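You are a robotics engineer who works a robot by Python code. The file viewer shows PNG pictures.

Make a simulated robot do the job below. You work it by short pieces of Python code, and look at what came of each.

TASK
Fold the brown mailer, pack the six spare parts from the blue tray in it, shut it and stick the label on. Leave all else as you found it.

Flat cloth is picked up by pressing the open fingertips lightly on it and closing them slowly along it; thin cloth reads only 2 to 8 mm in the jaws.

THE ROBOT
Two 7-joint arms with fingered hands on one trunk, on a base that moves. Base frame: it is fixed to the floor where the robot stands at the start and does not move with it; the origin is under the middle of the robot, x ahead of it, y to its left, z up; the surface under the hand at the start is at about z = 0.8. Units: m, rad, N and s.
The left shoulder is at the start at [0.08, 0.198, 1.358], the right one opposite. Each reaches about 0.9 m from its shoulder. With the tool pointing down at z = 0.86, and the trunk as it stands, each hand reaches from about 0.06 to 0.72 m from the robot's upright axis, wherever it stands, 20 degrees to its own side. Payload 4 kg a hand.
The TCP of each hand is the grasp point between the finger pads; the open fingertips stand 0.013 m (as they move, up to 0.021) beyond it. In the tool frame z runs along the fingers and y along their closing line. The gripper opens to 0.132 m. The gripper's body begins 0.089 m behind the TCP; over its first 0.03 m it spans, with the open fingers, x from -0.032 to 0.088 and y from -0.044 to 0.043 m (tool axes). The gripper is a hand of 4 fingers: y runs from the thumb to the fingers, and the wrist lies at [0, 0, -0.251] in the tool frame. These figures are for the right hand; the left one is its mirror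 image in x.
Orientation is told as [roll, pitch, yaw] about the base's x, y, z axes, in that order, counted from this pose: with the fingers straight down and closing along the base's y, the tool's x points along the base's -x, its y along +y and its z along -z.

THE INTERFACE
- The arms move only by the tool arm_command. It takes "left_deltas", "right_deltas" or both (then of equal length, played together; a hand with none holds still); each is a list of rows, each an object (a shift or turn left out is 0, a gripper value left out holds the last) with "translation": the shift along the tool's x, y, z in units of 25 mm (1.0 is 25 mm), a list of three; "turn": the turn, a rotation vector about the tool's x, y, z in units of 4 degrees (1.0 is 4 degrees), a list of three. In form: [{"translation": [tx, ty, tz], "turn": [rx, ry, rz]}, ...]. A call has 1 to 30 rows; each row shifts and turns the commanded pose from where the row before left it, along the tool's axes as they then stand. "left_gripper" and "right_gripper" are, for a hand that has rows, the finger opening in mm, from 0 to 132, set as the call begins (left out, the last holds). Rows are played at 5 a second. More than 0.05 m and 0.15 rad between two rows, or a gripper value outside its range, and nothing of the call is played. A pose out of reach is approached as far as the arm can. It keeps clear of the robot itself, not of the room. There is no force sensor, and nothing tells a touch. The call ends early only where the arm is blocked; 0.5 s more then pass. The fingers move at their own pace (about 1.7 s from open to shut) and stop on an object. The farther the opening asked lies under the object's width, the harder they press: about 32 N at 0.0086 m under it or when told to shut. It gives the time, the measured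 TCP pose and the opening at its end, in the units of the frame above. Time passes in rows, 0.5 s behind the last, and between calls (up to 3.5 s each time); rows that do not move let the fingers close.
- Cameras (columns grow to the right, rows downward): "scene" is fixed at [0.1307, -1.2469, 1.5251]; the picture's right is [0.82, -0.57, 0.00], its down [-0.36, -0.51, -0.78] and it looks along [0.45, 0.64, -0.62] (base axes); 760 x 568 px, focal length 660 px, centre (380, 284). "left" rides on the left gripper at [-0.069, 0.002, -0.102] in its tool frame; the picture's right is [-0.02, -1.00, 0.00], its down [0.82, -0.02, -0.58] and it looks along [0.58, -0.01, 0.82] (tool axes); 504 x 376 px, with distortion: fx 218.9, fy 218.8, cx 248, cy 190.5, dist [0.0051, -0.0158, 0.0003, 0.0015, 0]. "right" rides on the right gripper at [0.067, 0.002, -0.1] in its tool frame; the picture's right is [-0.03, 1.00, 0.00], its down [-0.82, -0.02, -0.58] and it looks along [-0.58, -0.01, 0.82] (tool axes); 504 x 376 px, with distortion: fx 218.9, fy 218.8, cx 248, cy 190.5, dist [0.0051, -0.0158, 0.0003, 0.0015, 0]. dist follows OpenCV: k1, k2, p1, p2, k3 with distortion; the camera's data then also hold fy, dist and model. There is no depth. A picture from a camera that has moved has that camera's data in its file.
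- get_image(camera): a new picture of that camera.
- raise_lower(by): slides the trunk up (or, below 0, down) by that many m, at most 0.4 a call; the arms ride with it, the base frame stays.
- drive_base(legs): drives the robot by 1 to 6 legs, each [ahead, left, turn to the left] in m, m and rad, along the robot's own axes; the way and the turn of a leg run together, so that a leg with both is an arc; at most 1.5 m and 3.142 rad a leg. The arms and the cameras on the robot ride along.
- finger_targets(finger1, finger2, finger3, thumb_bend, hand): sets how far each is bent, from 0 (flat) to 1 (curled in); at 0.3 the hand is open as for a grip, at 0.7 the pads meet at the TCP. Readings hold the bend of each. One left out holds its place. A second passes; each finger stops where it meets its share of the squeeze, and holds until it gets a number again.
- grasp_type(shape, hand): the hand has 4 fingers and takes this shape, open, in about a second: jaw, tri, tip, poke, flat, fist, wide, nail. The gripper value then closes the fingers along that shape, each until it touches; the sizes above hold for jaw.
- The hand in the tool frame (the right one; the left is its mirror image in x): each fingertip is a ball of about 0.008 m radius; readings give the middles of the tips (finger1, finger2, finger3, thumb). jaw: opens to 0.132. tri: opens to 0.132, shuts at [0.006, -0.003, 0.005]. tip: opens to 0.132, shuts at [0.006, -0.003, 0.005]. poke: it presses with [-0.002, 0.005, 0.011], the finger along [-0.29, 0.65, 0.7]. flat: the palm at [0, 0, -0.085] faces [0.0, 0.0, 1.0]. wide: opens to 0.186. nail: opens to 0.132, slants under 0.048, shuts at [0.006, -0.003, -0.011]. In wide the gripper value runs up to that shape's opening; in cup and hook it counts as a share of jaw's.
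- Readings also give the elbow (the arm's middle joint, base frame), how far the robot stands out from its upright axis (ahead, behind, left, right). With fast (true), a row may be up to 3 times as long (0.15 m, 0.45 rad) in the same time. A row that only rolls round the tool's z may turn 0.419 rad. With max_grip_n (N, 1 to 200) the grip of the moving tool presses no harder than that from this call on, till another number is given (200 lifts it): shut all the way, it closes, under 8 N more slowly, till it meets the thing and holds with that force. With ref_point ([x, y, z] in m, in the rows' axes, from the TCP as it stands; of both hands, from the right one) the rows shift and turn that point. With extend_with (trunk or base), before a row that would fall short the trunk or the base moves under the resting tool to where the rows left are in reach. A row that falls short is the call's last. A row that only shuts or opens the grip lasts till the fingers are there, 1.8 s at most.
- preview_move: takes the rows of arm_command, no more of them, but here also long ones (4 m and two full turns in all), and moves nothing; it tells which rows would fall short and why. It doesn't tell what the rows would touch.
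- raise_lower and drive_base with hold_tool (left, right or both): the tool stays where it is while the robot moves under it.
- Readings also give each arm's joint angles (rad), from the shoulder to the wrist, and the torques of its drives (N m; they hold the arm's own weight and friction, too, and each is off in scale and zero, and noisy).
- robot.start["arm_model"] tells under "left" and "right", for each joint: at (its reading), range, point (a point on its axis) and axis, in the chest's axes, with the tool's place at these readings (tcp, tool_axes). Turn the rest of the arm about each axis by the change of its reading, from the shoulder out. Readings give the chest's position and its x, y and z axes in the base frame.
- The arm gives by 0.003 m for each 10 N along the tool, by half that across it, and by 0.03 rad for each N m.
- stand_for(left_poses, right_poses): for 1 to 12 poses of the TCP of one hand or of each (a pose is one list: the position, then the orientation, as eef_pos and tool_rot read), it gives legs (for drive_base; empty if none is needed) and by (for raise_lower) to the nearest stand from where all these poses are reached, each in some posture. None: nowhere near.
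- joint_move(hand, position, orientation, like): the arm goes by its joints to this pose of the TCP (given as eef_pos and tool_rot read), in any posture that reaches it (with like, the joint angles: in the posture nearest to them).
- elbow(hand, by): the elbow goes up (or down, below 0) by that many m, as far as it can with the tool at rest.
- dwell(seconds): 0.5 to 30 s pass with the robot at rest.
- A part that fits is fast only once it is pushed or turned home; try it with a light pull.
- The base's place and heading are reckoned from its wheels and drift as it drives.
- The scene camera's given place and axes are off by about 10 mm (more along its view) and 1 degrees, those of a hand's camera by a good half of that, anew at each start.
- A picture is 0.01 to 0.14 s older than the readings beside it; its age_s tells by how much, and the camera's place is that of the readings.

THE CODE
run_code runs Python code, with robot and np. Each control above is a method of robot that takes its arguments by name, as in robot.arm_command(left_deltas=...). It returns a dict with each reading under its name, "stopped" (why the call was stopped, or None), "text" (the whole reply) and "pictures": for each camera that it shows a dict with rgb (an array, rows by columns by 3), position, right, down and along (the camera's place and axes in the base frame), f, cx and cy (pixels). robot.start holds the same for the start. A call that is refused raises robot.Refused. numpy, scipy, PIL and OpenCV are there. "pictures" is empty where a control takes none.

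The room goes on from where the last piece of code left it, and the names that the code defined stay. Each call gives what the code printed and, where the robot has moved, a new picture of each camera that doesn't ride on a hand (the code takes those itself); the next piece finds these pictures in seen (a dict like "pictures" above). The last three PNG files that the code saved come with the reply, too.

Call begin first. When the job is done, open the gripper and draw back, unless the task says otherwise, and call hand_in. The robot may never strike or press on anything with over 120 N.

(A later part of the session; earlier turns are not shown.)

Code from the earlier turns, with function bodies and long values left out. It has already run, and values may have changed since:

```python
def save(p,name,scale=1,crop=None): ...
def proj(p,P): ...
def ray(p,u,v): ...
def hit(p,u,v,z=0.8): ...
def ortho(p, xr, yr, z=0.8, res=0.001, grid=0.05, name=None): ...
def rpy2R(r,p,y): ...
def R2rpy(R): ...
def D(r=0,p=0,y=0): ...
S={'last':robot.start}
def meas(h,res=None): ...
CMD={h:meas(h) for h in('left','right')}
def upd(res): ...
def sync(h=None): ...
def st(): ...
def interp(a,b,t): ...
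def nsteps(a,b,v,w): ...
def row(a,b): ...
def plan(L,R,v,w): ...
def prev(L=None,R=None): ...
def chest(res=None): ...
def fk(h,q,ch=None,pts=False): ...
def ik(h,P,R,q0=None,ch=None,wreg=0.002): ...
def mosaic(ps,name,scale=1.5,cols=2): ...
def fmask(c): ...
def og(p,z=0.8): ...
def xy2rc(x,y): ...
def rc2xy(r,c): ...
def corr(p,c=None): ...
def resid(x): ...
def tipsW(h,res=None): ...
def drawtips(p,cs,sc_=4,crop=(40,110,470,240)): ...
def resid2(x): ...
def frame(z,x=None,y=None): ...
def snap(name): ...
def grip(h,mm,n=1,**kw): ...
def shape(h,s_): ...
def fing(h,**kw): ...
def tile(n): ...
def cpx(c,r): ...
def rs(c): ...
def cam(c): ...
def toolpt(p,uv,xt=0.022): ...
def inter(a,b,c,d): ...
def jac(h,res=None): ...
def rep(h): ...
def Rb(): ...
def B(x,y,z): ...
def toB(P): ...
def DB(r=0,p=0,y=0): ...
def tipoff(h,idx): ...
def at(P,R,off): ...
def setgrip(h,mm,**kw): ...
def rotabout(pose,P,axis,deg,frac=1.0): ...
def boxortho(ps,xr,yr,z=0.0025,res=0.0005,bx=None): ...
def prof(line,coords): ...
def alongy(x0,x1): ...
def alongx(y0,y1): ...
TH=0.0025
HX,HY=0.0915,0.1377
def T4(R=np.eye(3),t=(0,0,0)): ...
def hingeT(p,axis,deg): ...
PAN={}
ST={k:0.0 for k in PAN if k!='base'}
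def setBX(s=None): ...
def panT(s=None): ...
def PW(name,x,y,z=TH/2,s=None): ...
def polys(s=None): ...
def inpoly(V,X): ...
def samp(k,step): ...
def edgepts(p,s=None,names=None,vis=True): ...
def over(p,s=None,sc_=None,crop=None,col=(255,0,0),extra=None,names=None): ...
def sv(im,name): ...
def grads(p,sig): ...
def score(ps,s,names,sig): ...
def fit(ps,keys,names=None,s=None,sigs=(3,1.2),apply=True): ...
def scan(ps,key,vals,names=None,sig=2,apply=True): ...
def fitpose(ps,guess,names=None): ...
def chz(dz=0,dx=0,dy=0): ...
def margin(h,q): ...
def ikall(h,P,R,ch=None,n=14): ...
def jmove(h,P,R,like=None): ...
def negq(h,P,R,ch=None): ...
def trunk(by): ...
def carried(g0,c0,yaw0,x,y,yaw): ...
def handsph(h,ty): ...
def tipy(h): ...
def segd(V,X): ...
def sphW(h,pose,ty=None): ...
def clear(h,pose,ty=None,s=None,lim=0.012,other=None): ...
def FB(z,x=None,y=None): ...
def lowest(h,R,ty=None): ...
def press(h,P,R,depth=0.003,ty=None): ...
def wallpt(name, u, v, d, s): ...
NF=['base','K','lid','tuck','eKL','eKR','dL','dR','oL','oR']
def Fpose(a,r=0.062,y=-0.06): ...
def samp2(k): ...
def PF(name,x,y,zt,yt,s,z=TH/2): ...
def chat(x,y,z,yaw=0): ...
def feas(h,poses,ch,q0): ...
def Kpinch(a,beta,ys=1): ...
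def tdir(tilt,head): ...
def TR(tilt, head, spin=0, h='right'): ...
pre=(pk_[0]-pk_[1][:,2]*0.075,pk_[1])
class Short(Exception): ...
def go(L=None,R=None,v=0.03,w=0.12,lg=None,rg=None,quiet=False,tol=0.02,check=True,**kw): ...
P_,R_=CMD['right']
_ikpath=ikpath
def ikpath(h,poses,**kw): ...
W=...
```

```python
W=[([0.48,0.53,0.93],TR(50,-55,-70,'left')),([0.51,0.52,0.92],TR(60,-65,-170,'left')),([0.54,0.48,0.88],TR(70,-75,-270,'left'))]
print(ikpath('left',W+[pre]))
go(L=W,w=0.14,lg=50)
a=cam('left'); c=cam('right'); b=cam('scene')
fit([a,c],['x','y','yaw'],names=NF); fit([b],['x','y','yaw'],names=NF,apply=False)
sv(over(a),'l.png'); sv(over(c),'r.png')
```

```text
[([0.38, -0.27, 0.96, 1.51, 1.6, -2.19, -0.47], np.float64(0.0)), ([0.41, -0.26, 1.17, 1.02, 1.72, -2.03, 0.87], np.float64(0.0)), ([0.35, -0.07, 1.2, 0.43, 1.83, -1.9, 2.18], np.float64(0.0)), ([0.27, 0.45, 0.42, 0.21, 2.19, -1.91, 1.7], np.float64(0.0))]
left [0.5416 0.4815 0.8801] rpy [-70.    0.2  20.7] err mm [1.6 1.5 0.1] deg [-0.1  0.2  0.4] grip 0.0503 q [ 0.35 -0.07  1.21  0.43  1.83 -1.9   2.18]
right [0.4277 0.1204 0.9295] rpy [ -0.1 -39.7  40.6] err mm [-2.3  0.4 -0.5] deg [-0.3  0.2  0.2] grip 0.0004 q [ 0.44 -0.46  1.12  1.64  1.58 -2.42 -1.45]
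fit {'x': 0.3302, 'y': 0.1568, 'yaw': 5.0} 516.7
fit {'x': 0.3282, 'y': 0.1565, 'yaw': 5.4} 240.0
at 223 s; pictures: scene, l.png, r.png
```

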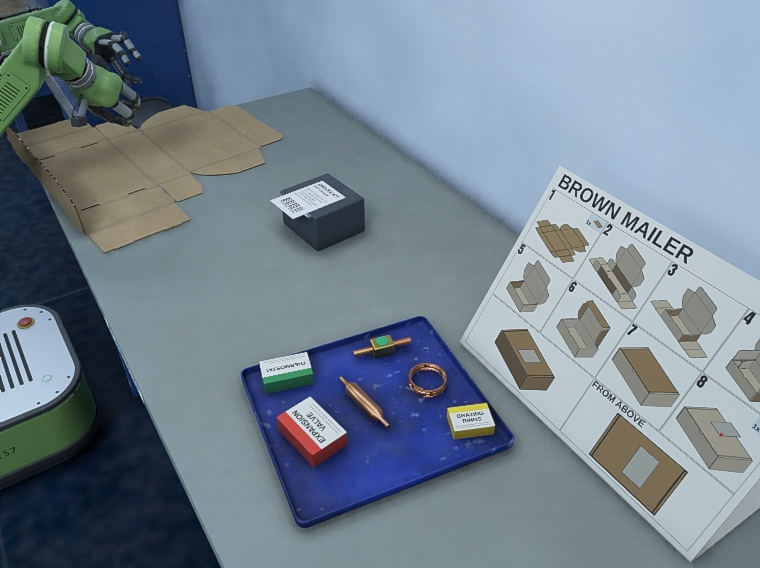

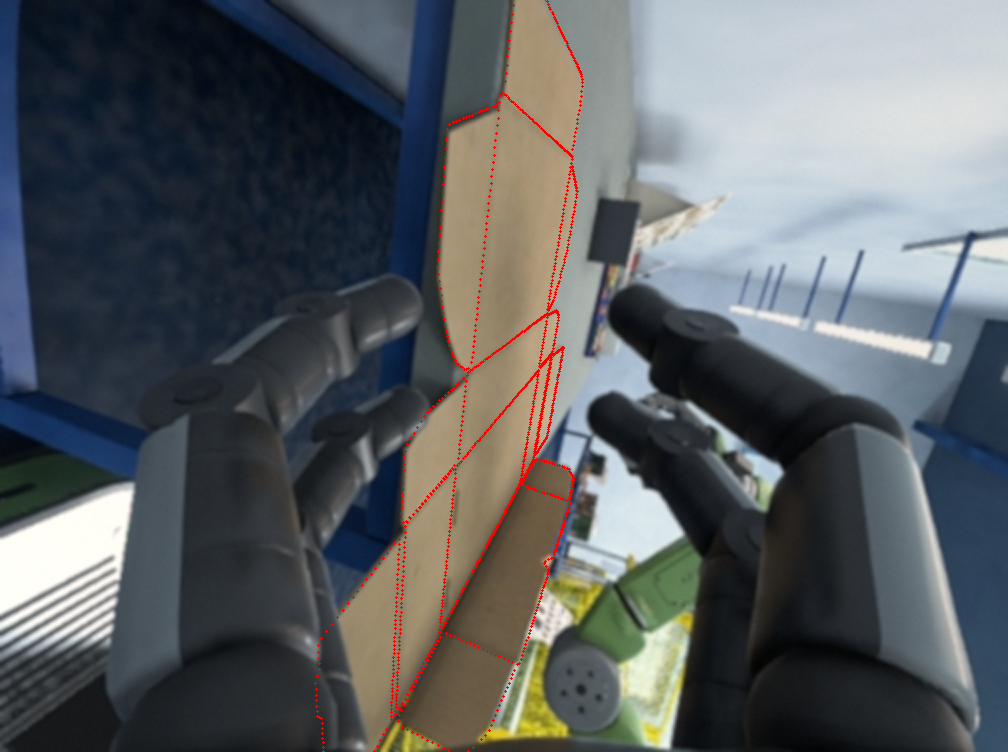

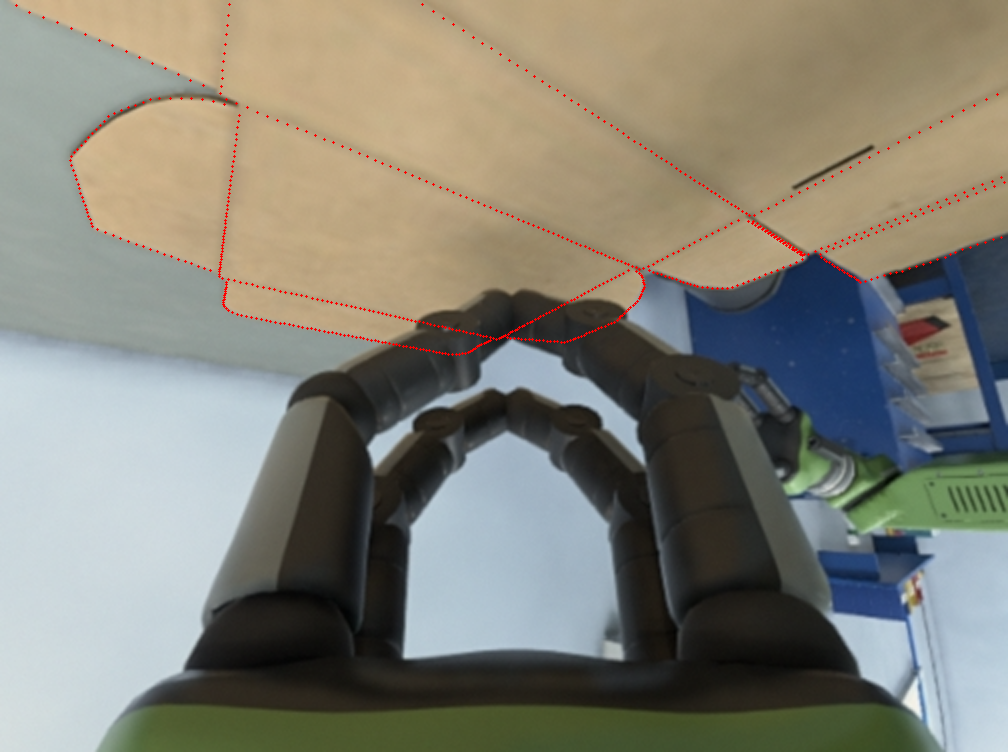

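```python
def pressdown(h,P,R,e=0.006,above=0.02,maxd=0.014):
    hp=press(h,P,R,0.0); key='L' if h=='left' else 'R'
    go(**{key:(hp[0]+[0,0,above],R)},quiet=True); d=0.001
    while True:
        go(**{key:(hp[0]-[0,0,d],R)},v=0.006,quiet=True); err=meas(h)[0][2]-CMD[h][0][2]
        if err>=e-0.001 or d>=maxd: break
        d=min(maxd,d+max(0.0015,min(0.005,e-err)))
    print('press',h,'depth',round(d,4),'err',round(err,4))
pk_=Kpinch(0,10,-1); pre=(pk_[0]-pk_[1][:,2]*0.075,pk_[1])
RH1=TR(28,45,0); print(clear('right',press('right',B(0.025,-0.04,TH),RH1),s={**ST,'K':92}),clear('left',pk_))
go(L=pre,R=(B(0.025,-0.04,0.08),RH1),quiet=True)
go(L=pk_,v=0.015,quiet=True); rep('left')
pressdown('right',B(0.025,-0.04,TH),RH1,0.007)
setgrip('left',0,max_grip_n=16)
ims=[]
for a0,a1 in ((0,15),(15,30),(30,45)):
    go(L=[Kpinch(a,10,-1) for a in np.linspace(a0,a1,6)[1:]],quiet=True); rep('left'); rep('right'); ims.append(cam('scene'))
mosaic([over(p_,{**ST,'K':a},2.2,(0,20,310,270)) for p_,a in zip(ims,(15,30,45))]+[over(cam('right'),{**ST,'K':45},1.35)],'m.png',1)
```

```text
{'base': 'f3T -3', 'table': 'f3T -1'} {'table': 'f1T 8'}
left cmd [0.5741 0.351  0.8012] err [ 0.9 -2.1 -3. ] rot [0.  0.4 0.3] tipz [0.7655 0.7651 0.8317 0.8319] w 0.0504 tq [0.9, 22.12, 6.92, 7.84, 0.7, 0.0, 0.0]
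press right depth 0.0035 err 0.0068
left 0.0005 [[-0.0181, 0.0048, 0.0038], [0.0178, 0.0052, 0.0048], [0.0182, -0.0083, 0.0044], [-0.0174, -0.0085, 0.0045]]
left cmd [0.5684 0.3505 0.8449] err [ 1.2 -0.4 -1.6] rot [0.  0.2 0.3] tipz [0.8434 0.834  0.8466 0.8561] w 0.0002 tq [1.91, 23.1, 7.97, 9.02, 1.43, 0.33, 0.09]
right cmd [0.3638 0.1331 0.819 ] err [-0.6 -0.5  6.8] rot [-0.4 -0.3 -0.1] tipz [0.8131 0.8301 0.8299 0.8136] w 0.0004 tq [0.08, 1.24, 5.96, 2.25, -0.88, -1.01, -0.1]
left cmd [0.5516 0.349  0.8855] err [ 1.7 -0.6 -0.4] rot [ 0.1 -0.   0.4] tipz [0.8902 0.8707 0.8828 0.9013] w 0.0014 tq [1.96, 23.38, 8.95, 10.32, 2.04, 0.86, 0.07]
right cmd [0.3638 0.1331 0.819 ] err [-0.4 -0.4  6.8] rot [-0.4 -0.3 -0.1] tipz [0.8131 0.8301 0.8299 0.8136] w 0.0004 tq [-0.18, 0.77, 5.93, 2.08, -0.85, -1.04, -0.07]
left cmd [0.5249 0.3467 0.9204] err [ 1.2 -0.1  2.1] rot [0.1 0.2 0.4] tipz [0.9321 0.9059 0.9157 0.9415] w 0.0012 tq [1.65, 19.24, 8.73, 9.99, 1.62, 0.47, 0.09]
right cmd [0.3638 0.1331 0.819 ] err [-0.1 -0.3  6.8] rot [-0.3 -0.4 -0.1] tipz [0.8131 0.8302 0.8299 0.8136] w 0.0004 tq [0.06, 0.82, 6.27, 2.28, -0.88, -1.01, -0.09]
at 236 s; pictures: scene, m.png
```

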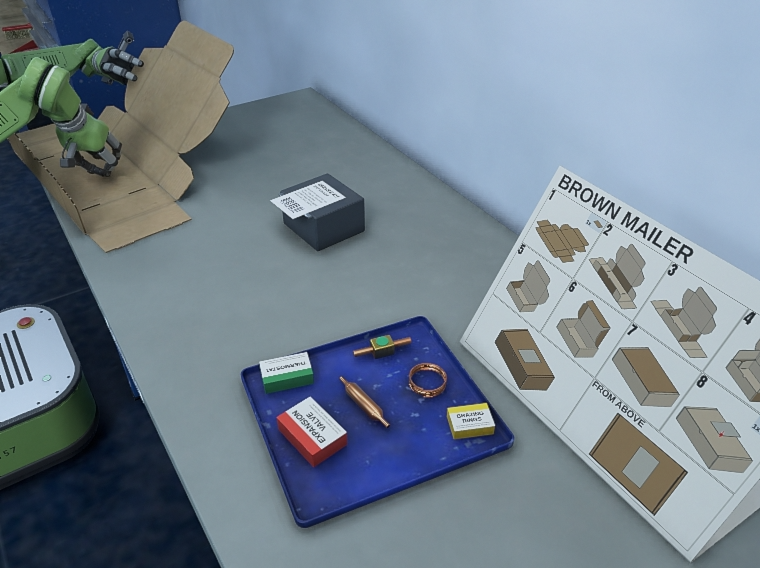

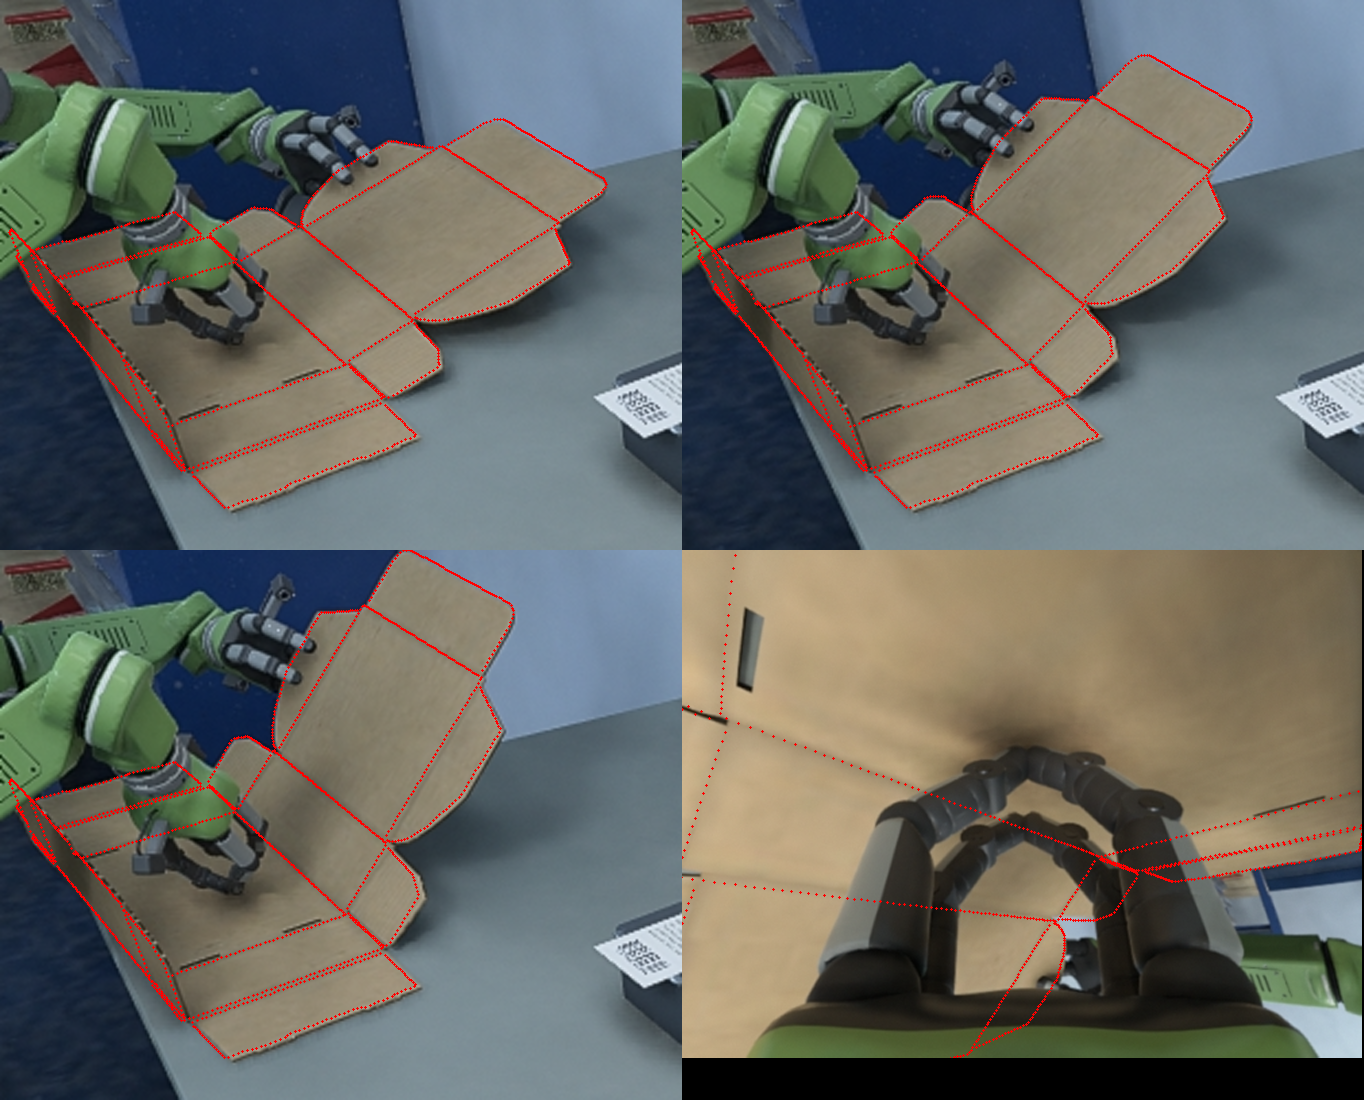

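```python
for a in (95,100,105): print(a,clear('right',meas('right'),s={**ST,'K':a},lim=0.03))
go(L=[Kpinch(a,10,-1) for a in np.arange(49,101,4)],quiet=True); rep('left'); p1=cam('scene')
go(L=[Kpinch(a,10,-1) for a in np.arange(93,60,-4)],quiet=True); rep('left'); ST['K']=61
for pt in ((-0.02,-0.205),(-0.01,-0.235)):
  for tilt,head,spin in [(35,70,90),(35,60,0),(42,60,60),(45,70,90),(45,60,30)]:
    R=TR(tilt,head,spin); hp=press('right',B(*pt,TH),R,0.003,ty=0.005)
    w_,m,qs=feas('right',[hp],chest(),S['last']['right_joint angles']); cl={}
    for a in (100,135): cl.update({k+str(a):v for k,v in clear('right',hp,0.005,{**ST,'K':a},lim=0.02).items() if k not in('base','table','oR','tR','iR')})
    print(pt,tilt,head,spin,round(w_,4),np.round(qs[0],2),round(m.min(),2),cl)
sv(over(p1,{**ST,'K':97},2.5,(0,0,310,270)),'s.png')
```

```text
95 {'base': 'f3T 3', 'F': 'cam 24', 'K': 'f2m 18', 'lid': 'f2m 18', 'table': 'f3T 6'}
100 {'base': 'f3T 3', 'F': 'cam 24', 'K': 'f2m 11', 'lid': 'f2m 12', 'table': 'f3T 6'}
105 {'base': 'f3T 3', 'F': 'cam 24', 'K': 'f2m 5', 'lid': 'f2m 5', 'tuck': 'wrist 21', 'dR': 'wrist 27', 'table': 'f3T 6'}
left cmd [0.3858 0.3344 0.9685] err [ 2.8 -0.7  4.4] rot [-0.1 -0.2  0.7] tipz [0.9916 0.9574 0.9555 0.9915] w 0.0008 tq [1.4, 5.77, 4.71, 6.55, -0.41, -0.45, 0.06]
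left cmd [0.4876 0.3434 0.9486] err [ 3.3  1.  -0.5] rot [-0.3  0.5  0.2] tipz [0.9613 0.9305 0.9375 0.9686] w 0.0008 tq [-0.36, 14.6, 7.25, 8.74, 0.69, 0.12, -0.04]
(-0.02, -0.205) 35 70 90 0.0 [ 0.84 -0.26  1.42  0.54  1.7  -2.69 -0.84] 0.17 {'eKR135': 'f1m 4', 'dR135': 'f0p 1'}
(-0.02, -0.205) 35 60 0 0.0 [ 0.91 -0.32  1.27  0.89  1.89 -2.84 -2.1 ] 0.02 {'eFR100': 'f0p 17', 'eFR135': 'f0p 17', 'eKR135': 'f2m 15', 'dR135': 'palm 17'}
(-0.02, -0.205) 42 60 60 0.0 [ 0.93 -0.34  1.37  0.7   1.88 -2.72 -1.2 ] 0.15 {'eFR100': 'cam 8', 'eFR135': 'cam 8', 'dR135': 'f1p -3'}
(-0.02, -0.205) 45 70 90 0.0 [ 0.9  -0.14  1.4   0.33  1.87 -2.74 -0.86] 0.12 {'eFR100': 'cam 19', 'eFR135': 'cam 19', 'eKR135': 'f1m 6', 'dR135': 'f0p 10'}
(-0.02, -0.205) 45 60 30 0.0 [ 0.98 -0.27  1.31  0.67  2.01 -2.82 -1.66] 0.04 {'eFR100': 'f0p 16', 'eFR135': 'f0p 16', 'dR135': 'f1p 19'}
(-0.01, -0.235) 35 70 90 0.0 [ 0.86 -0.08  1.3   0.48  1.7  -2.7  -0.86] 0.16 {'eKR135': 'f1m -1'}
(-0.01, -0.235) 35 60 0 0.0 [ 0.92 -0.16  1.17  0.81  1.89 -2.84 -2.12] 0.02 {'eKR135': 'f2d 15'}
(-0.01, -0.235) 42 60 60 0.0 [ 0.95 -0.17  1.27  0.63  1.87 -2.72 -1.22] 0.14 {'eKR135': 'f1d 12', 'dR135': 'f1m 18'}
(-0.01, -0.235) 45 70 90 0.0 [ 0.92  0.04  1.25  0.28  1.85 -2.74 -0.88] 0.12 {'eKR135': 'f1d 3'}
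(-0.01, -0.235) 45 60 30 0.0 [ 0.99 -0.09  1.19  0.6   2.   -2.82 -1.68] 0.04 {}
at 241 s; pictures: scene, s.png
```

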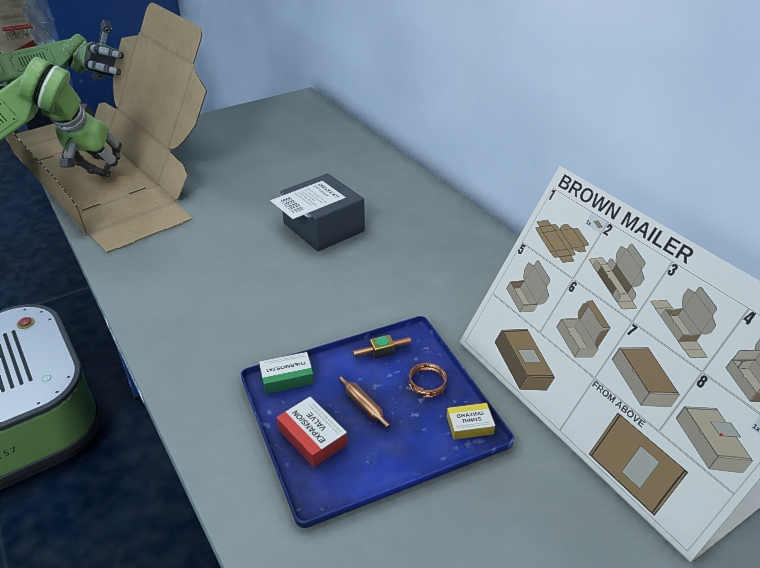

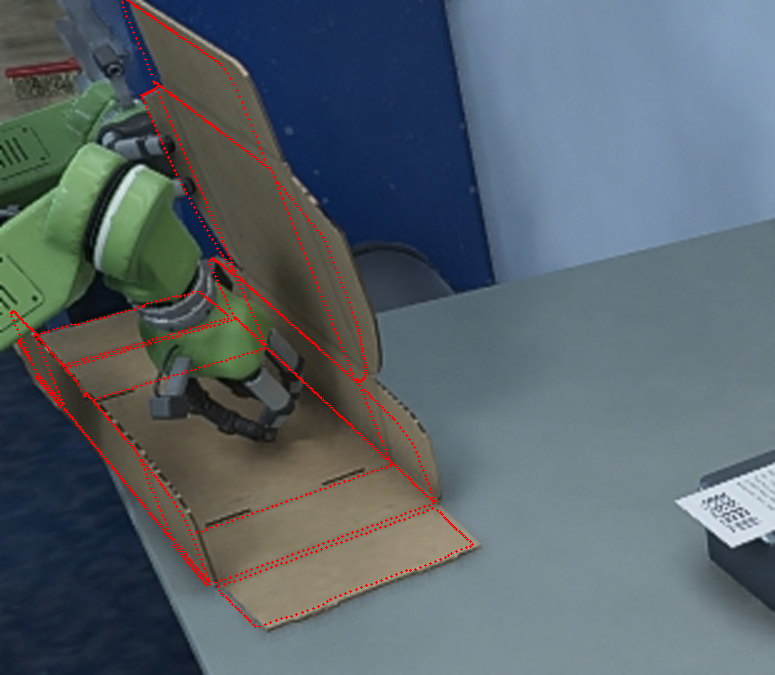

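```python
def armsph(h,q=None,ch=None):
    q=S['last'][h+'_joint angles'] if q is None else q; _,_,PP=fk(h,q,ch,pts=True); out=[]
    for a,b,r0,r1 in ((PP[2],PP[3],0.06,0.075),(PP[3],PP[4],0.07,0.05),(PP[4],PP[5],0.05,0.055)):
        for t in np.linspace(0,1,5): out.append([*(a+(b-a)*t),r0+(r1-r0)*t])
    return np.array(out)
def armclear(h,q=None,ch=None,s=None,lim=0.04):
    A=armsph(h,q,ch); T=panT(s); out={}
    for k in PAN:
        Ti=np.linalg.inv(T[k]); Q=A[:,:3]@Ti[:3,:3].T+Ti[:3,3]; dz=Q[:,2]
        d=np.where(inpoly(PAN[k][3],Q[:,:2]),np.abs(dz),np.hypot(segd(PAN[k][3],Q[:,:2]),dz))-A[:,3]
        if d.min()<lim: out[k]='arm%d %.0f'%(d.argmin(),d.min()*1000)
    return out
def drive(legs,hold=None):
    a=dict(legs=legs)
    if hold: a['hold_tool']=hold
    r_=upd(robot.drive_base(**a)); print('base',r_['robot x, y, heading'],r_['chest position'],[l_ for l_ in r_['text'].split('\n') if 'short' in l_ or 'bump' in l_]); sync()
P_,R_=CMD['right']; go(R=[(P_+[0,0,0.03],R_),(B(0.03,-0.12,0.12),TR(35,45,20))],quiet=True)
drive([[-0.12,0,0]],'both'); st()
RH2=TR(42,55,45); hp=press('right',B(-0.012,-0.228,TH),RH2,0.003)
w_,m,qs=feas('right',[hp],chest(),S['last']['right_joint angles']); print(w_,m,clear('right',hp,s={**ST,'K':133},lim=0.02),armclear('right',qs[0],s={**ST,'K':133}))
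w_,m,qs=feas('left',[Kpinch(a,10,-1) for a in (61,90,115,137)],chest(),S['last']['left_joint angles']); print(w_,m)
```

```text
base [-0.1734, 0.3457, 0.005] [-0.1717, 0.3442, 1.2091] []
left [0.4922 0.342  0.9483] rpy [-107.4  -59.    25.3] err mm [0. 0. 0.] deg [0. 0. 0.] grip 0.0008 q [ 0.08  0.56  0.44  0.37  2.32 -1.82  0.88]
right [0.3702 0.0413 0.9194] rpy [ 13.6 -32.8  26.2] err mm [0. 0. 0.] deg [0. 0. 0.] grip 0.0004 q [ 0.54 -0.12  1.26  0.96  1.6  -2.46 -1.4 ]
1.6488748504828922e-08 [1.10397079 1.28654321 0.73350141 0.6544011  1.23060613 0.4974953
 1.47380155] {'oR': 'f3d -2', 'tR': 'f3d -3', 'iR': 'f3d -3', 'dR': 'f1m 12', 'table': 'f3d -1'} {}
2.2556336411292228e-08 [1.78617249 0.98986503 0.90280919 0.34701327 0.45830134 0.77744585
 2.11645636]
at 246 s; pictures: scene
```

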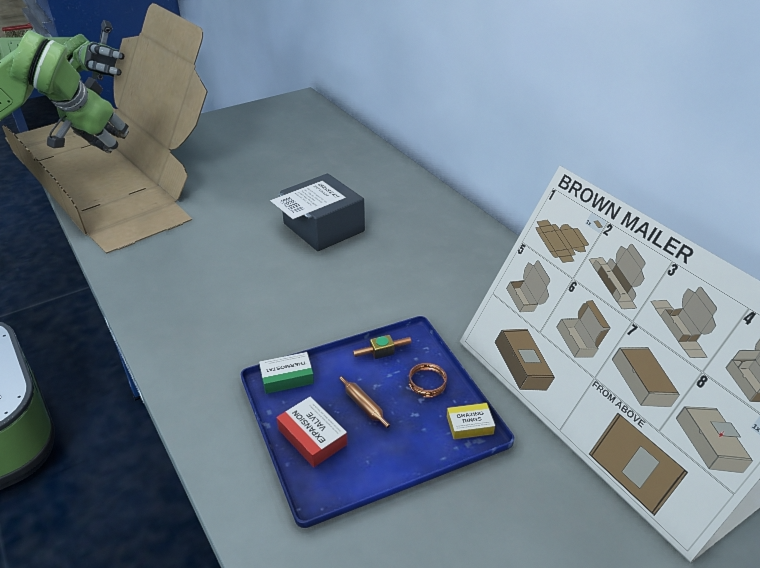

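```python
c=cam('right'); b=cam('scene'); BS=['base','oL','oR','iR','F','eFL','eFR']
fit([c,b],['x','y','yaw'],names=BS+['K','eKR']); fit([c,b],['K','lid'],names=['K','eKR','lid','tuck','dR','dL'])
ST.update(K=60,lid=0)
go(R=(B(-0.012,-0.24,0.10),RH2),quiet=True)
pressdown('right',B(-0.012,-0.228,TH),RH2,0.008)
pL=CMD['left']; hK=B(HX,0,TH/2); ey=Rb()[:,1]
def Karc(a): return rotabout(pL,hK,-ey,a-61)
ims=[]
for a0,a1 in ((61,100),(100,120)):
    go(L=[Karc(a) for a in np.linspace(a0,a1,9)[1:]],quiet=True); rep('left'); rep('right'); ims.append((cam('scene'),cam('right'),a1-5))
mosaic([x for b,c,a in ims for x in (over(b,{**ST,'K':a},2.1,(0,20,310,270)),over(c,{**ST,'K':a},1.4))],'m.png',1)
```

```text
fit {'x': 0.3264, 'y': 0.1534, 'yaw': 6.2} 343.8
fit {'K': 52.5, 'lid': 7.4} 286.4
press right depth 0.0109 err 0.0079
left cmd [0.3794 0.3297 0.9745] err [-0.5  1.8  0.3] rot [ 0. -0. -0.] tipz [0.9948 0.9587 0.9568 0.9922] w 0.0013 tq [-0.61, 16.95, 7.14, 8.88, 0.74, 0.12, 0.07]
right cmd [ 0.35   -0.0503  0.8146] err [-0.2 -2.4  8.3] rot [-0.1 -0.  -0. ] tipz [0.8151 0.8302 0.8253 0.8131] w 0.0004 tq [-0.4, 9.19, 11.15, 5.1, -0.74, -0.71, -0.15]
left cmd [0.3217 0.3234 0.9573] err [-1.1  2.8  2.5] rot [-0.1 -0.1  0.2] tipz [0.9797 0.9475 0.9411 0.9728] w 0.0013 tq [1.03, 15.35, 6.84, 9.01, 1.16, 0.31, -0.01]
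right cmd [ 0.35   -0.0503  0.8146] err [-0.3 -2.4  8.1] rot [0.  0.1 0.1] tipz [0.8149 0.83   0.8251 0.8129] w 0.0004 tq [0.02, 9.58, 11.16, 4.99, -0.81, -0.75, -0.11]
at 256 s; pictures: scene, m.png
```

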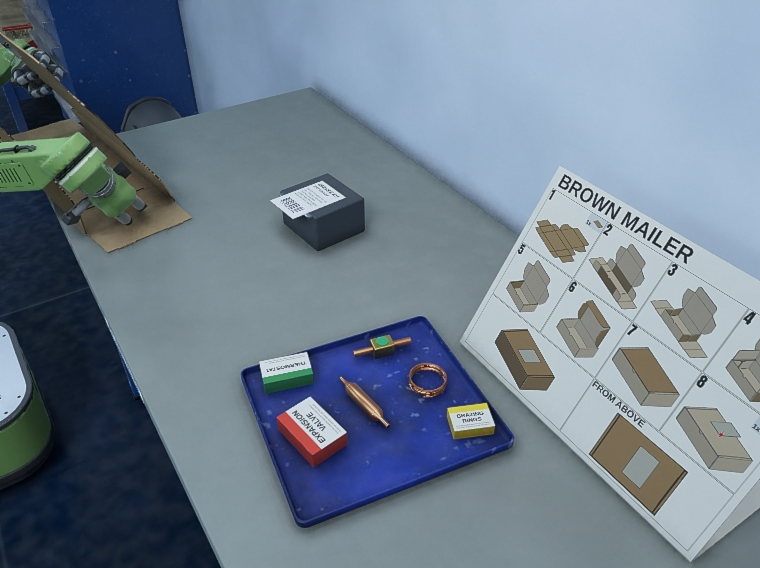

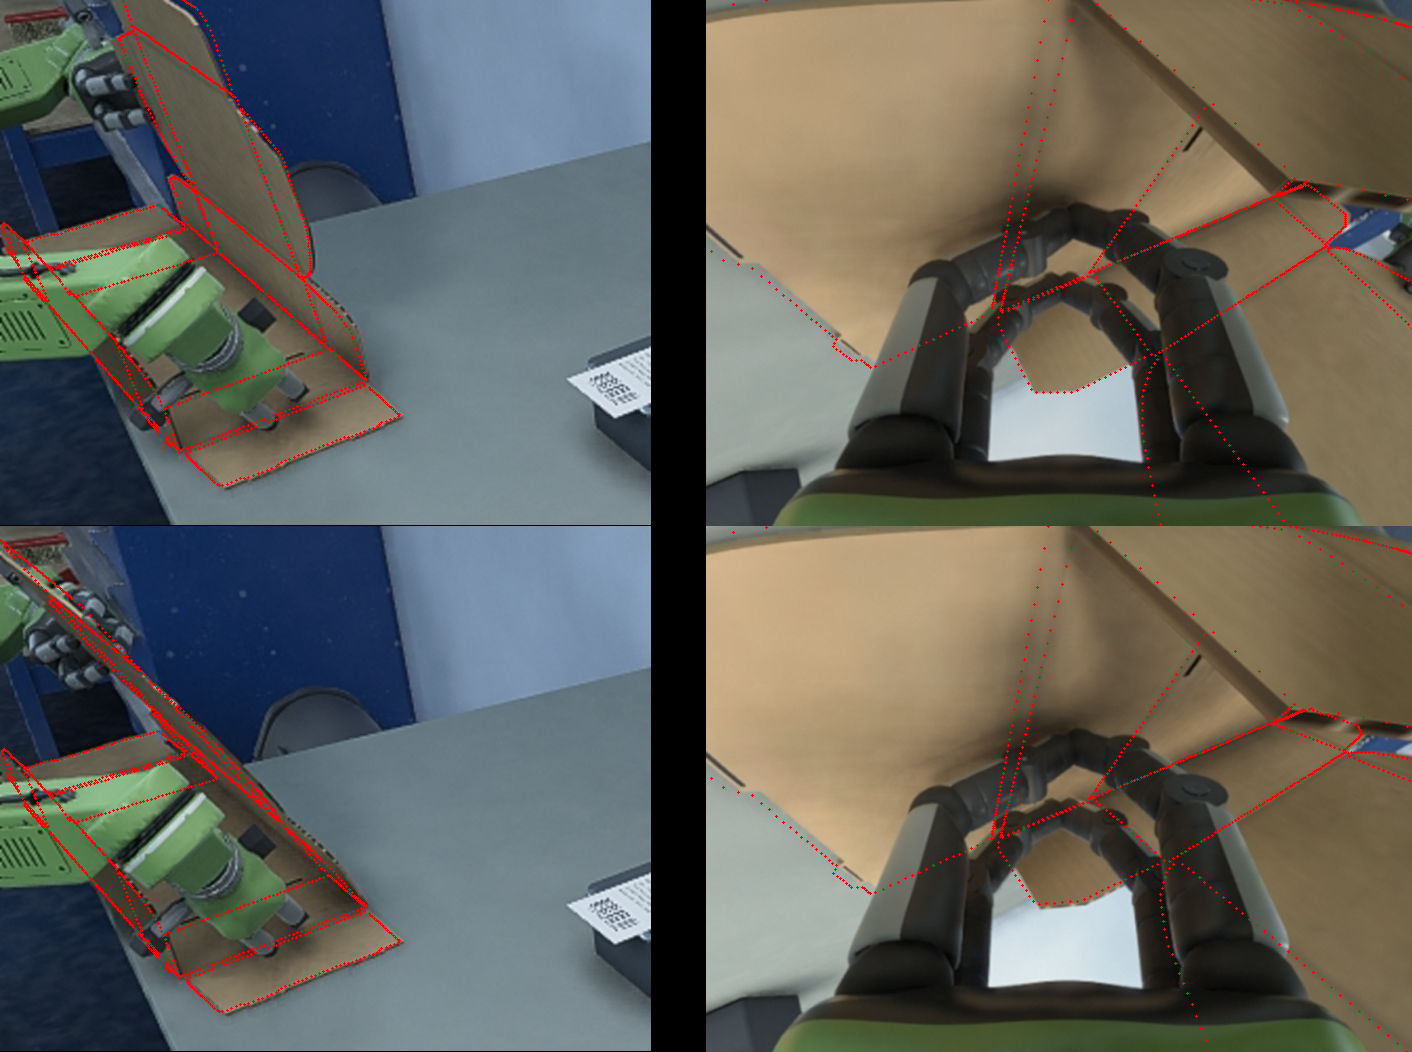

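```python
go(L=[Karc(a) for a in np.linspace(120,139,6)[1:]],quiet=True); rep('left'); b1=cam('scene'); c1=cam('right')
upd(robot.dwell(seconds=2))
go(L=[Karc(a) for a in np.linspace(139,92,11)[1:]],quiet=True); rep('left')
setgrip('left',50)
b=cam('scene'); c=cam('right'); a=cam('left')
KN=['K','eKR','eKL','lid','tuck','dR','dL']
s1=fit([b1,c1],['K','lid'],names=KN,s={**ST,'K':130,'lid':4},apply=False)
ST.update(K=88,lid=2); fit([b,c,a],['K','lid'],names=KN)
mosaic([over(b1,s1,2.1,(0,20,310,270)),over(c1,s1,1.4),over(b,None,2.1,(0,0,310,250)),over(a,None,1.4)],'m.png',1)
```

```text
left cmd [0.2754 0.3184 0.9235] err [-3.8  1.   3.9] rot [-0.2 -0.  -0.1] tipz [0.9449 0.9201 0.9101 0.9348] w 0.0013 tq [2.67, 10.19, 5.01, 6.6, -0.06, 0.04, 0.0]
left cmd [0.4036 0.3323 0.9756] err [-1.4  1.7  0.3] rot [-0.2  0.  -0.5] tipz [0.9953 0.9588 0.9588 0.9948] w 0.0013 tq [0.73, 19.34, 7.37, 8.82, 0.99, 0.49, -0.01]
left 0.0492 [[-0.0185, 0.0329, 0.0047], [0.0179, 0.034, 0.0047], [0.0181, -0.0331, 0.0044], [-0.0186, -0.0329, 0.0045]]
fit {'K': 127.4, 'lid': 10.9} 248.9
fit {'K': 86.4, 'lid': 2.1} 591.5
at 264 s; pictures: scene, m.png
```

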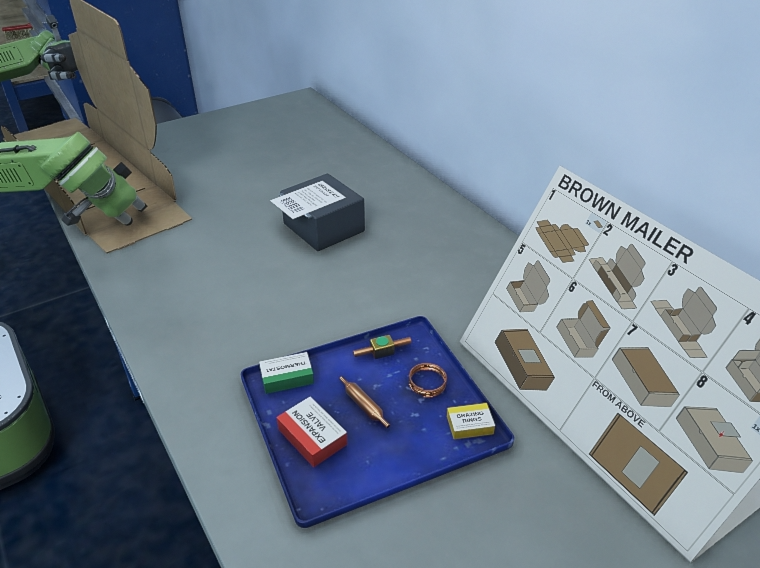

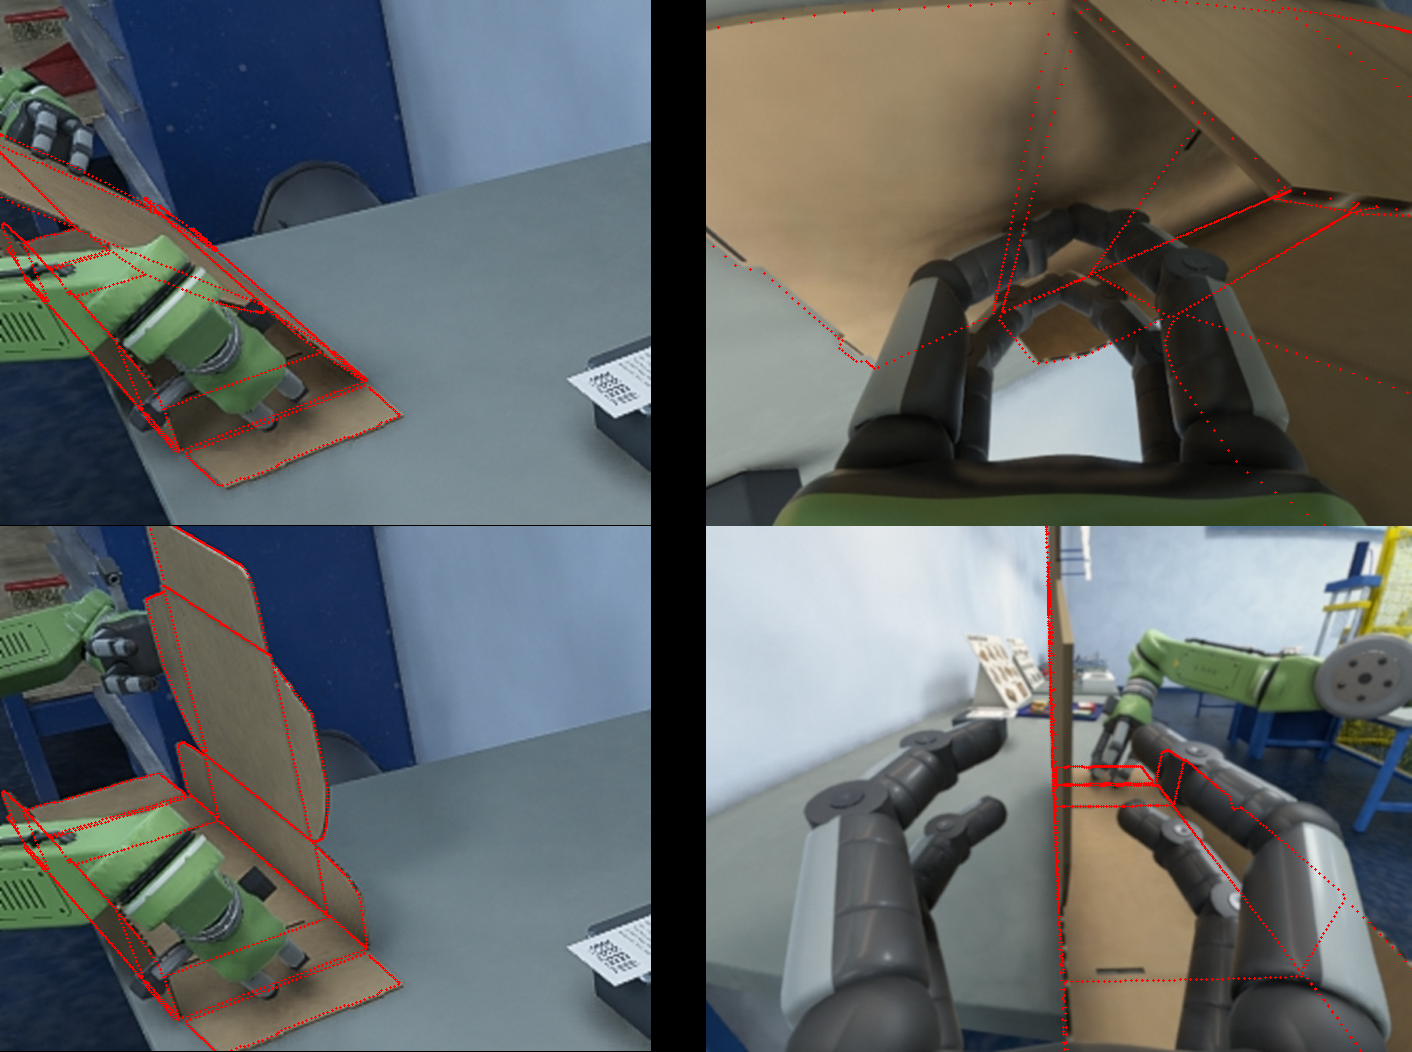

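```python
PL_,RL_=CMD['left']; P_,R_=CMD['right']
go(L=[(PL_-RL_[:,2]*0.07,RL_),(PL_-RL_[:,2]*0.07+[-0.06,0.02,0.0],RL_)],R=[(P_+[0,-0.01,0.04],R_),(P_+[0,-0.03,0.10],R_)],rg=30,quiet=True)
r_=upd(robot.raise_lower(by=0.11)); sync()
go(L=([0.33,0.50,1.0],TR(40,-50,-90,'left')),R=([0.33,-0.03,1.0],TR(30,30,0)),quiet=True)
print(clear('left',meas('left'),lim=0.06),clear('right',meas('right'),lim=0.06))
x_,y_,_=S['last']['robot x, y, heading']
drive([[0,0.16-y_,0]]); st()
```

```text
{} {}
base [-0.1775, 0.1592, 0.005] [-0.1734, 0.1575, 1.3225] []
left [0.3303 0.3135 1.0024] rpy [  40.     0.5 -133.7] err mm [0. 0. 0.] deg [0. 0. 0.] grip 0.0495 q [ 0.22 -0.28  0.74  1.82  1.38 -2.25  0.09]
right [ 0.3311 -0.2146  1.0011] rpy [ -0.1 -30.3  36.2] err mm [0. 0. 0.] deg [0. 0. 0.] grip 0.0305 q [ 0.67 -0.18  1.12  1.18  1.5  -2.47 -1.66]
at 274 s; pictures: scene
```

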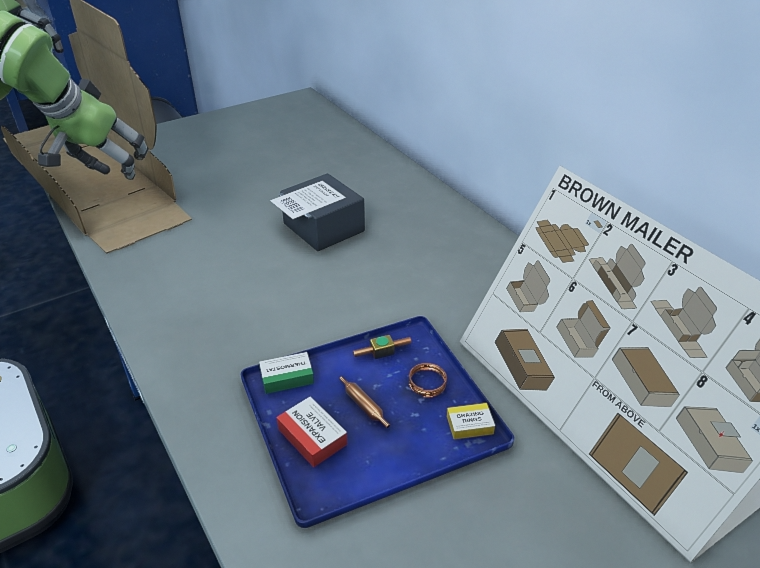

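```python
def viewposes(dz=0):
    return (B(-0.03,0.20,0.17+dz),FB([0.15,-0.25,-0.95],x=[0,-1,0])),(B(-0.03,-0.20,0.17+dz),FB([0.15,0.25,-0.95],x=[0,-1,0]))
Lv,Rv=viewposes()
go(L=[([0.32,0.36,1.0],TR(30,-50,10,'left')),Lv],R=Rv,lg=132,rg=132,quiet=True); upd(robot.dwell(seconds=0.5))
a=cam('left'); c=cam('right'); b=cam('scene')
fit([a,c],['x','y','yaw'],names=['base','oL','oR','iR','iL']); fit([a,c],['x','y','yaw','F','K','lid'],sigs=(2,1.2)); fit([b],['x','y','yaw'],apply=False)
sv(over(a),'l.png'); sv(over(c),'r.png')
```

```text
fit {'x': 0.3225, 'y': 0.1555, 'yaw': 6.6} 259.4
fit {'x': 0.3231, 'y': 0.1518, 'yaw': 6.6, 'F': 88.4, 'K': 84.2, 'lid': 4.9} 860.5
fit {'x': 0.3258, 'y': 0.1529, 'yaw': 6.2} 395.3
at 279 s; pictures: scene, l.png, r.png
```

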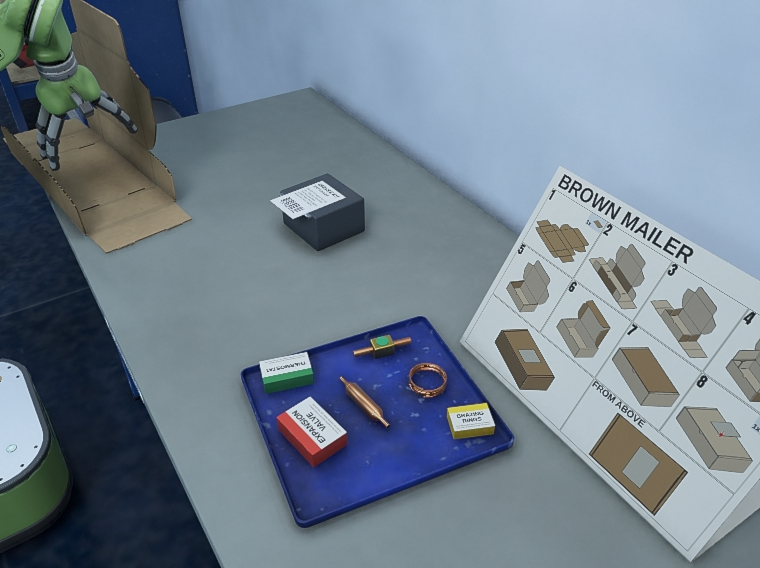

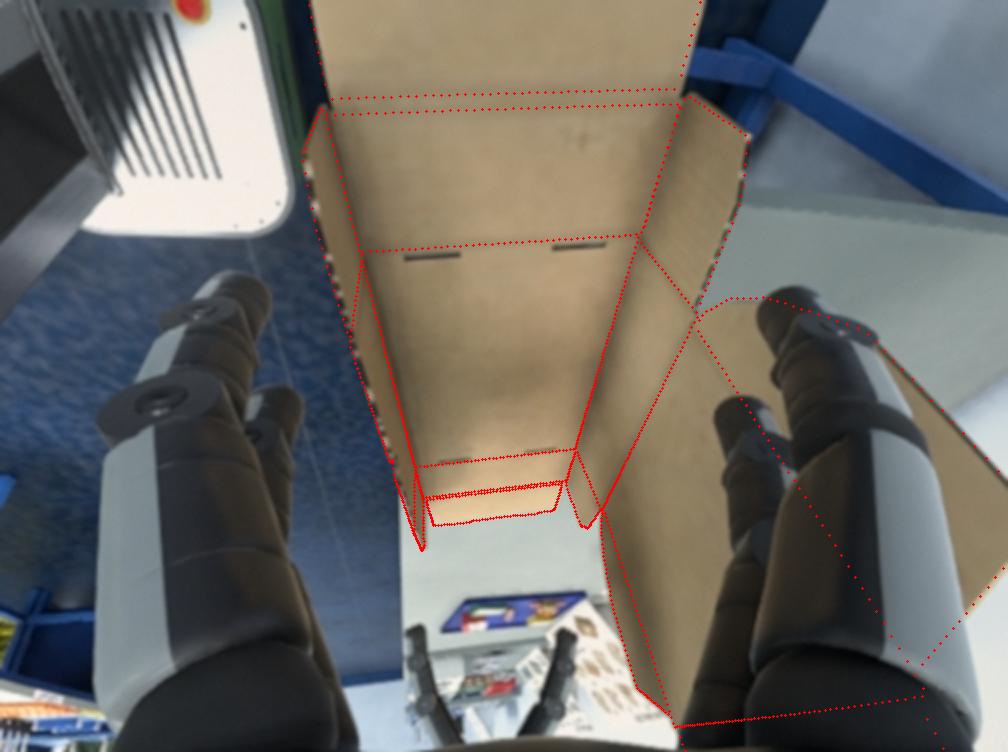

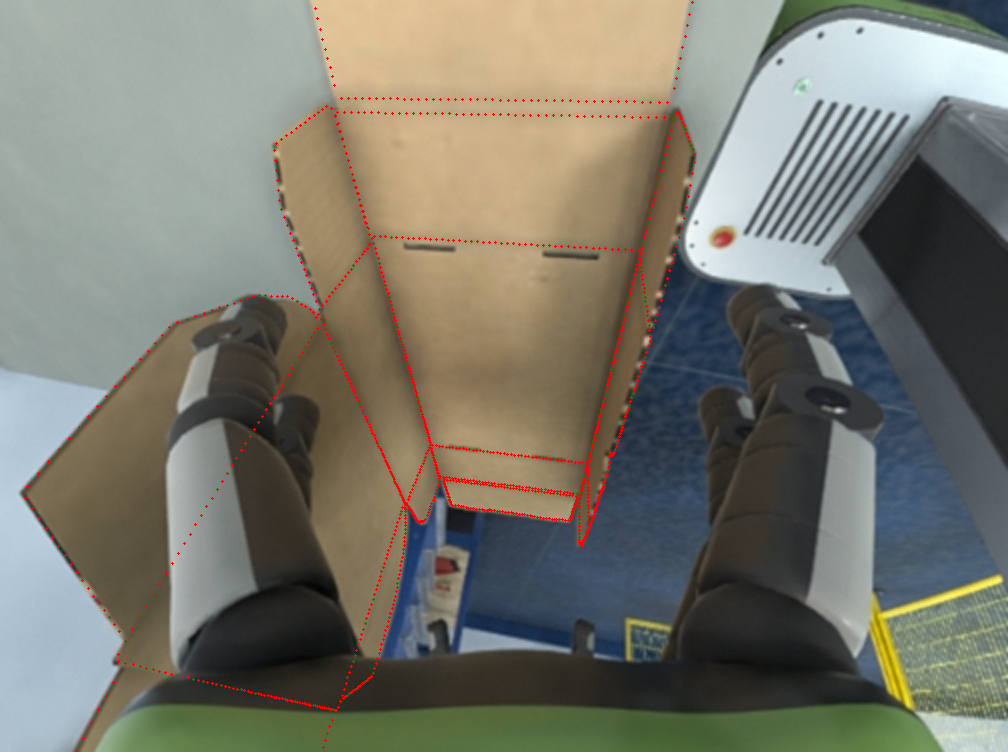

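```python
ST.update(K=85,lid=4)
def earpose(name,a,gam,r=0.062,hgt=0.044,camout=True,s=None):
    sx=-1 if name[1]=='F' else 1; sy=1 if name[2]=='L' else -1; g=np.radians(gam)
    s={**(s or ST),name:a}; T=panT(s)[name]
    z=np.array([-sx*np.cos(g),-sy*np.sin(g),0]); x=np.array([0,sy,0.])*(1 if camout else -1)*(-1 if name[2]=='L' else 1)
    return PW(name,sx*(HX+hgt),sy*(0.1345+r),s=s),T[:3,:3]@frame(z,x=x)
def filt(d,drop): return {k:v for k,v in d.items() if k not in drop}
def checkear(name,h,gam,r,hgt,camout,holdp,s0=None,q0=None):
    s0=s0 or ST; A=(0,20,45,70,90,110,138); ps=[earpose(name,a,gam,r,hgt,camout,s0) for a in A]
    w_,m,qs=feas(h,ps,chest(),q0 or S['last'][h+'_joint angles']); print(name,'ik',round(w_,4),np.round(m,2),np.round([qs[0][6],qs[-1][6]],2))
    for a,p_,q in zip(A,ps,qs):
        s_={**s0,name:a}; print(' ',a,filt(clear(h,p_,0.006,s_,other=(holdp,0.005)),[name]),armclear(h,q,s=s_), filt(clear(h,p_,0.024,s_),[name]) if a in(0,90) else '')
RHr=TR(30,55,0); holdR=press('right',B(0.0,-0.075,TH),RHr,0.003,0.005); print(clear('right',holdR,0.005,lim=0.02),feas('right',[holdR],chest(),S['last']['right_joint angles'])[:2])
checkear('eKL','left',30,0.064,0.044,True,holdR)
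checkear('eFL','left',0,0.055,0.044,False,holdR,{**ST,'eKL':90},[0.2,-0.2,1,1.2,1.4,-2.6,1.3])
```

```text
{'base': 'f0T -3', 'eFR': 'cam 18', 'table': 'f0T -1'} (np.float64(1.855492329794072e-08), array([1.83966547, 0.90339234, 0.91837941, 1.11872485, 1.91023406,
       1.20957904, 0.86026706]))
eKL ik 0.0 [1.38 0.95 0.65 0.88 1.58 0.67 0.58] [-2.42  0.51]
  0 {'dL': 'nub 12'} {} {'dL': 'nub 12'}
  20 {} {} 
  45 {} {} 
  70 {} {} 
  90 {} {} {}
  110 {} {} 
  138 {'K': 'f1m 5', 'lid': 'f1m 4'} {} 
eFL ik 0.0 [1.52 0.65 0.89 0.96 1.96 0.45 1.94] [ 1.07 -1.04]
  0 {} {} {}
  20 {} {} 
  45 {} {} 
  70 {} {} 
  90 {} {} {}
  110 {'F': 'f0m 10'} {} 
  138 {'F': 'f0m -12'} {}
at 279 s; pictures: none, as the robot has not moved
```

```python
checkear('eFL','left',0,0.061,0.058,False,holdR,{**ST,'eKL':90},[0.2,-0.2,1,1.2,1.4,-2.6,1.3])
e0=earpose('eKL',0,32,0.066,0.044); pre=(e0[0]-e0[1][:,2]*0.05+Rb()[:,1]*0.01,e0[1]); pre2=(pre[0]+Rb()@[-0.03,0.05,0.04],e0[1])
go(lg=36,rg=0,quiet=True); upd(robot.dwell(seconds=1.2))
for p_ in (pre2,pre,e0): print(clear('left',p_))
go(L=[pre2,pre],R=[(B(0.0,-0.10,0.13),RHr),(B(0.0,-0.085,0.06),RHr)],quiet=True)
pressdown('right',B(0.0,-0.075,TH),RHr,0.007)
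go(L=e0,v=0.012,quiet=True); rep('left')
a=cam('left'); sv(over(a),'l.png')
```

```text
eFL ik 0.0 [1.52 0.65 0.87 0.93 1.89 0.36 1.91] [ 1.1  -0.97]
  0 {} {} {}
  20 {} {} 
  45 {} {} 
  70 {'eKL': 'f1d 11'} {} 
  90 {} {} {}
  110 {'eKL': 'f2d 11'} {} 
  138 {'F': 'f0m -4'} {} 
{}
{}
{}
press right depth 0.0046 err 0.0068
left cmd [0.3949 0.3619 0.8451] err [ 0.5 -0.9  0.7] rot [-0.4  0.2 -0.3] tipz [0.8343 0.8528 0.8492 0.8282] w 0.0362 tq [0.63, 22.26, 6.91, 8.35, 0.3, 0.15, -0.01]
at 293 s; pictures: scene, l.png
```

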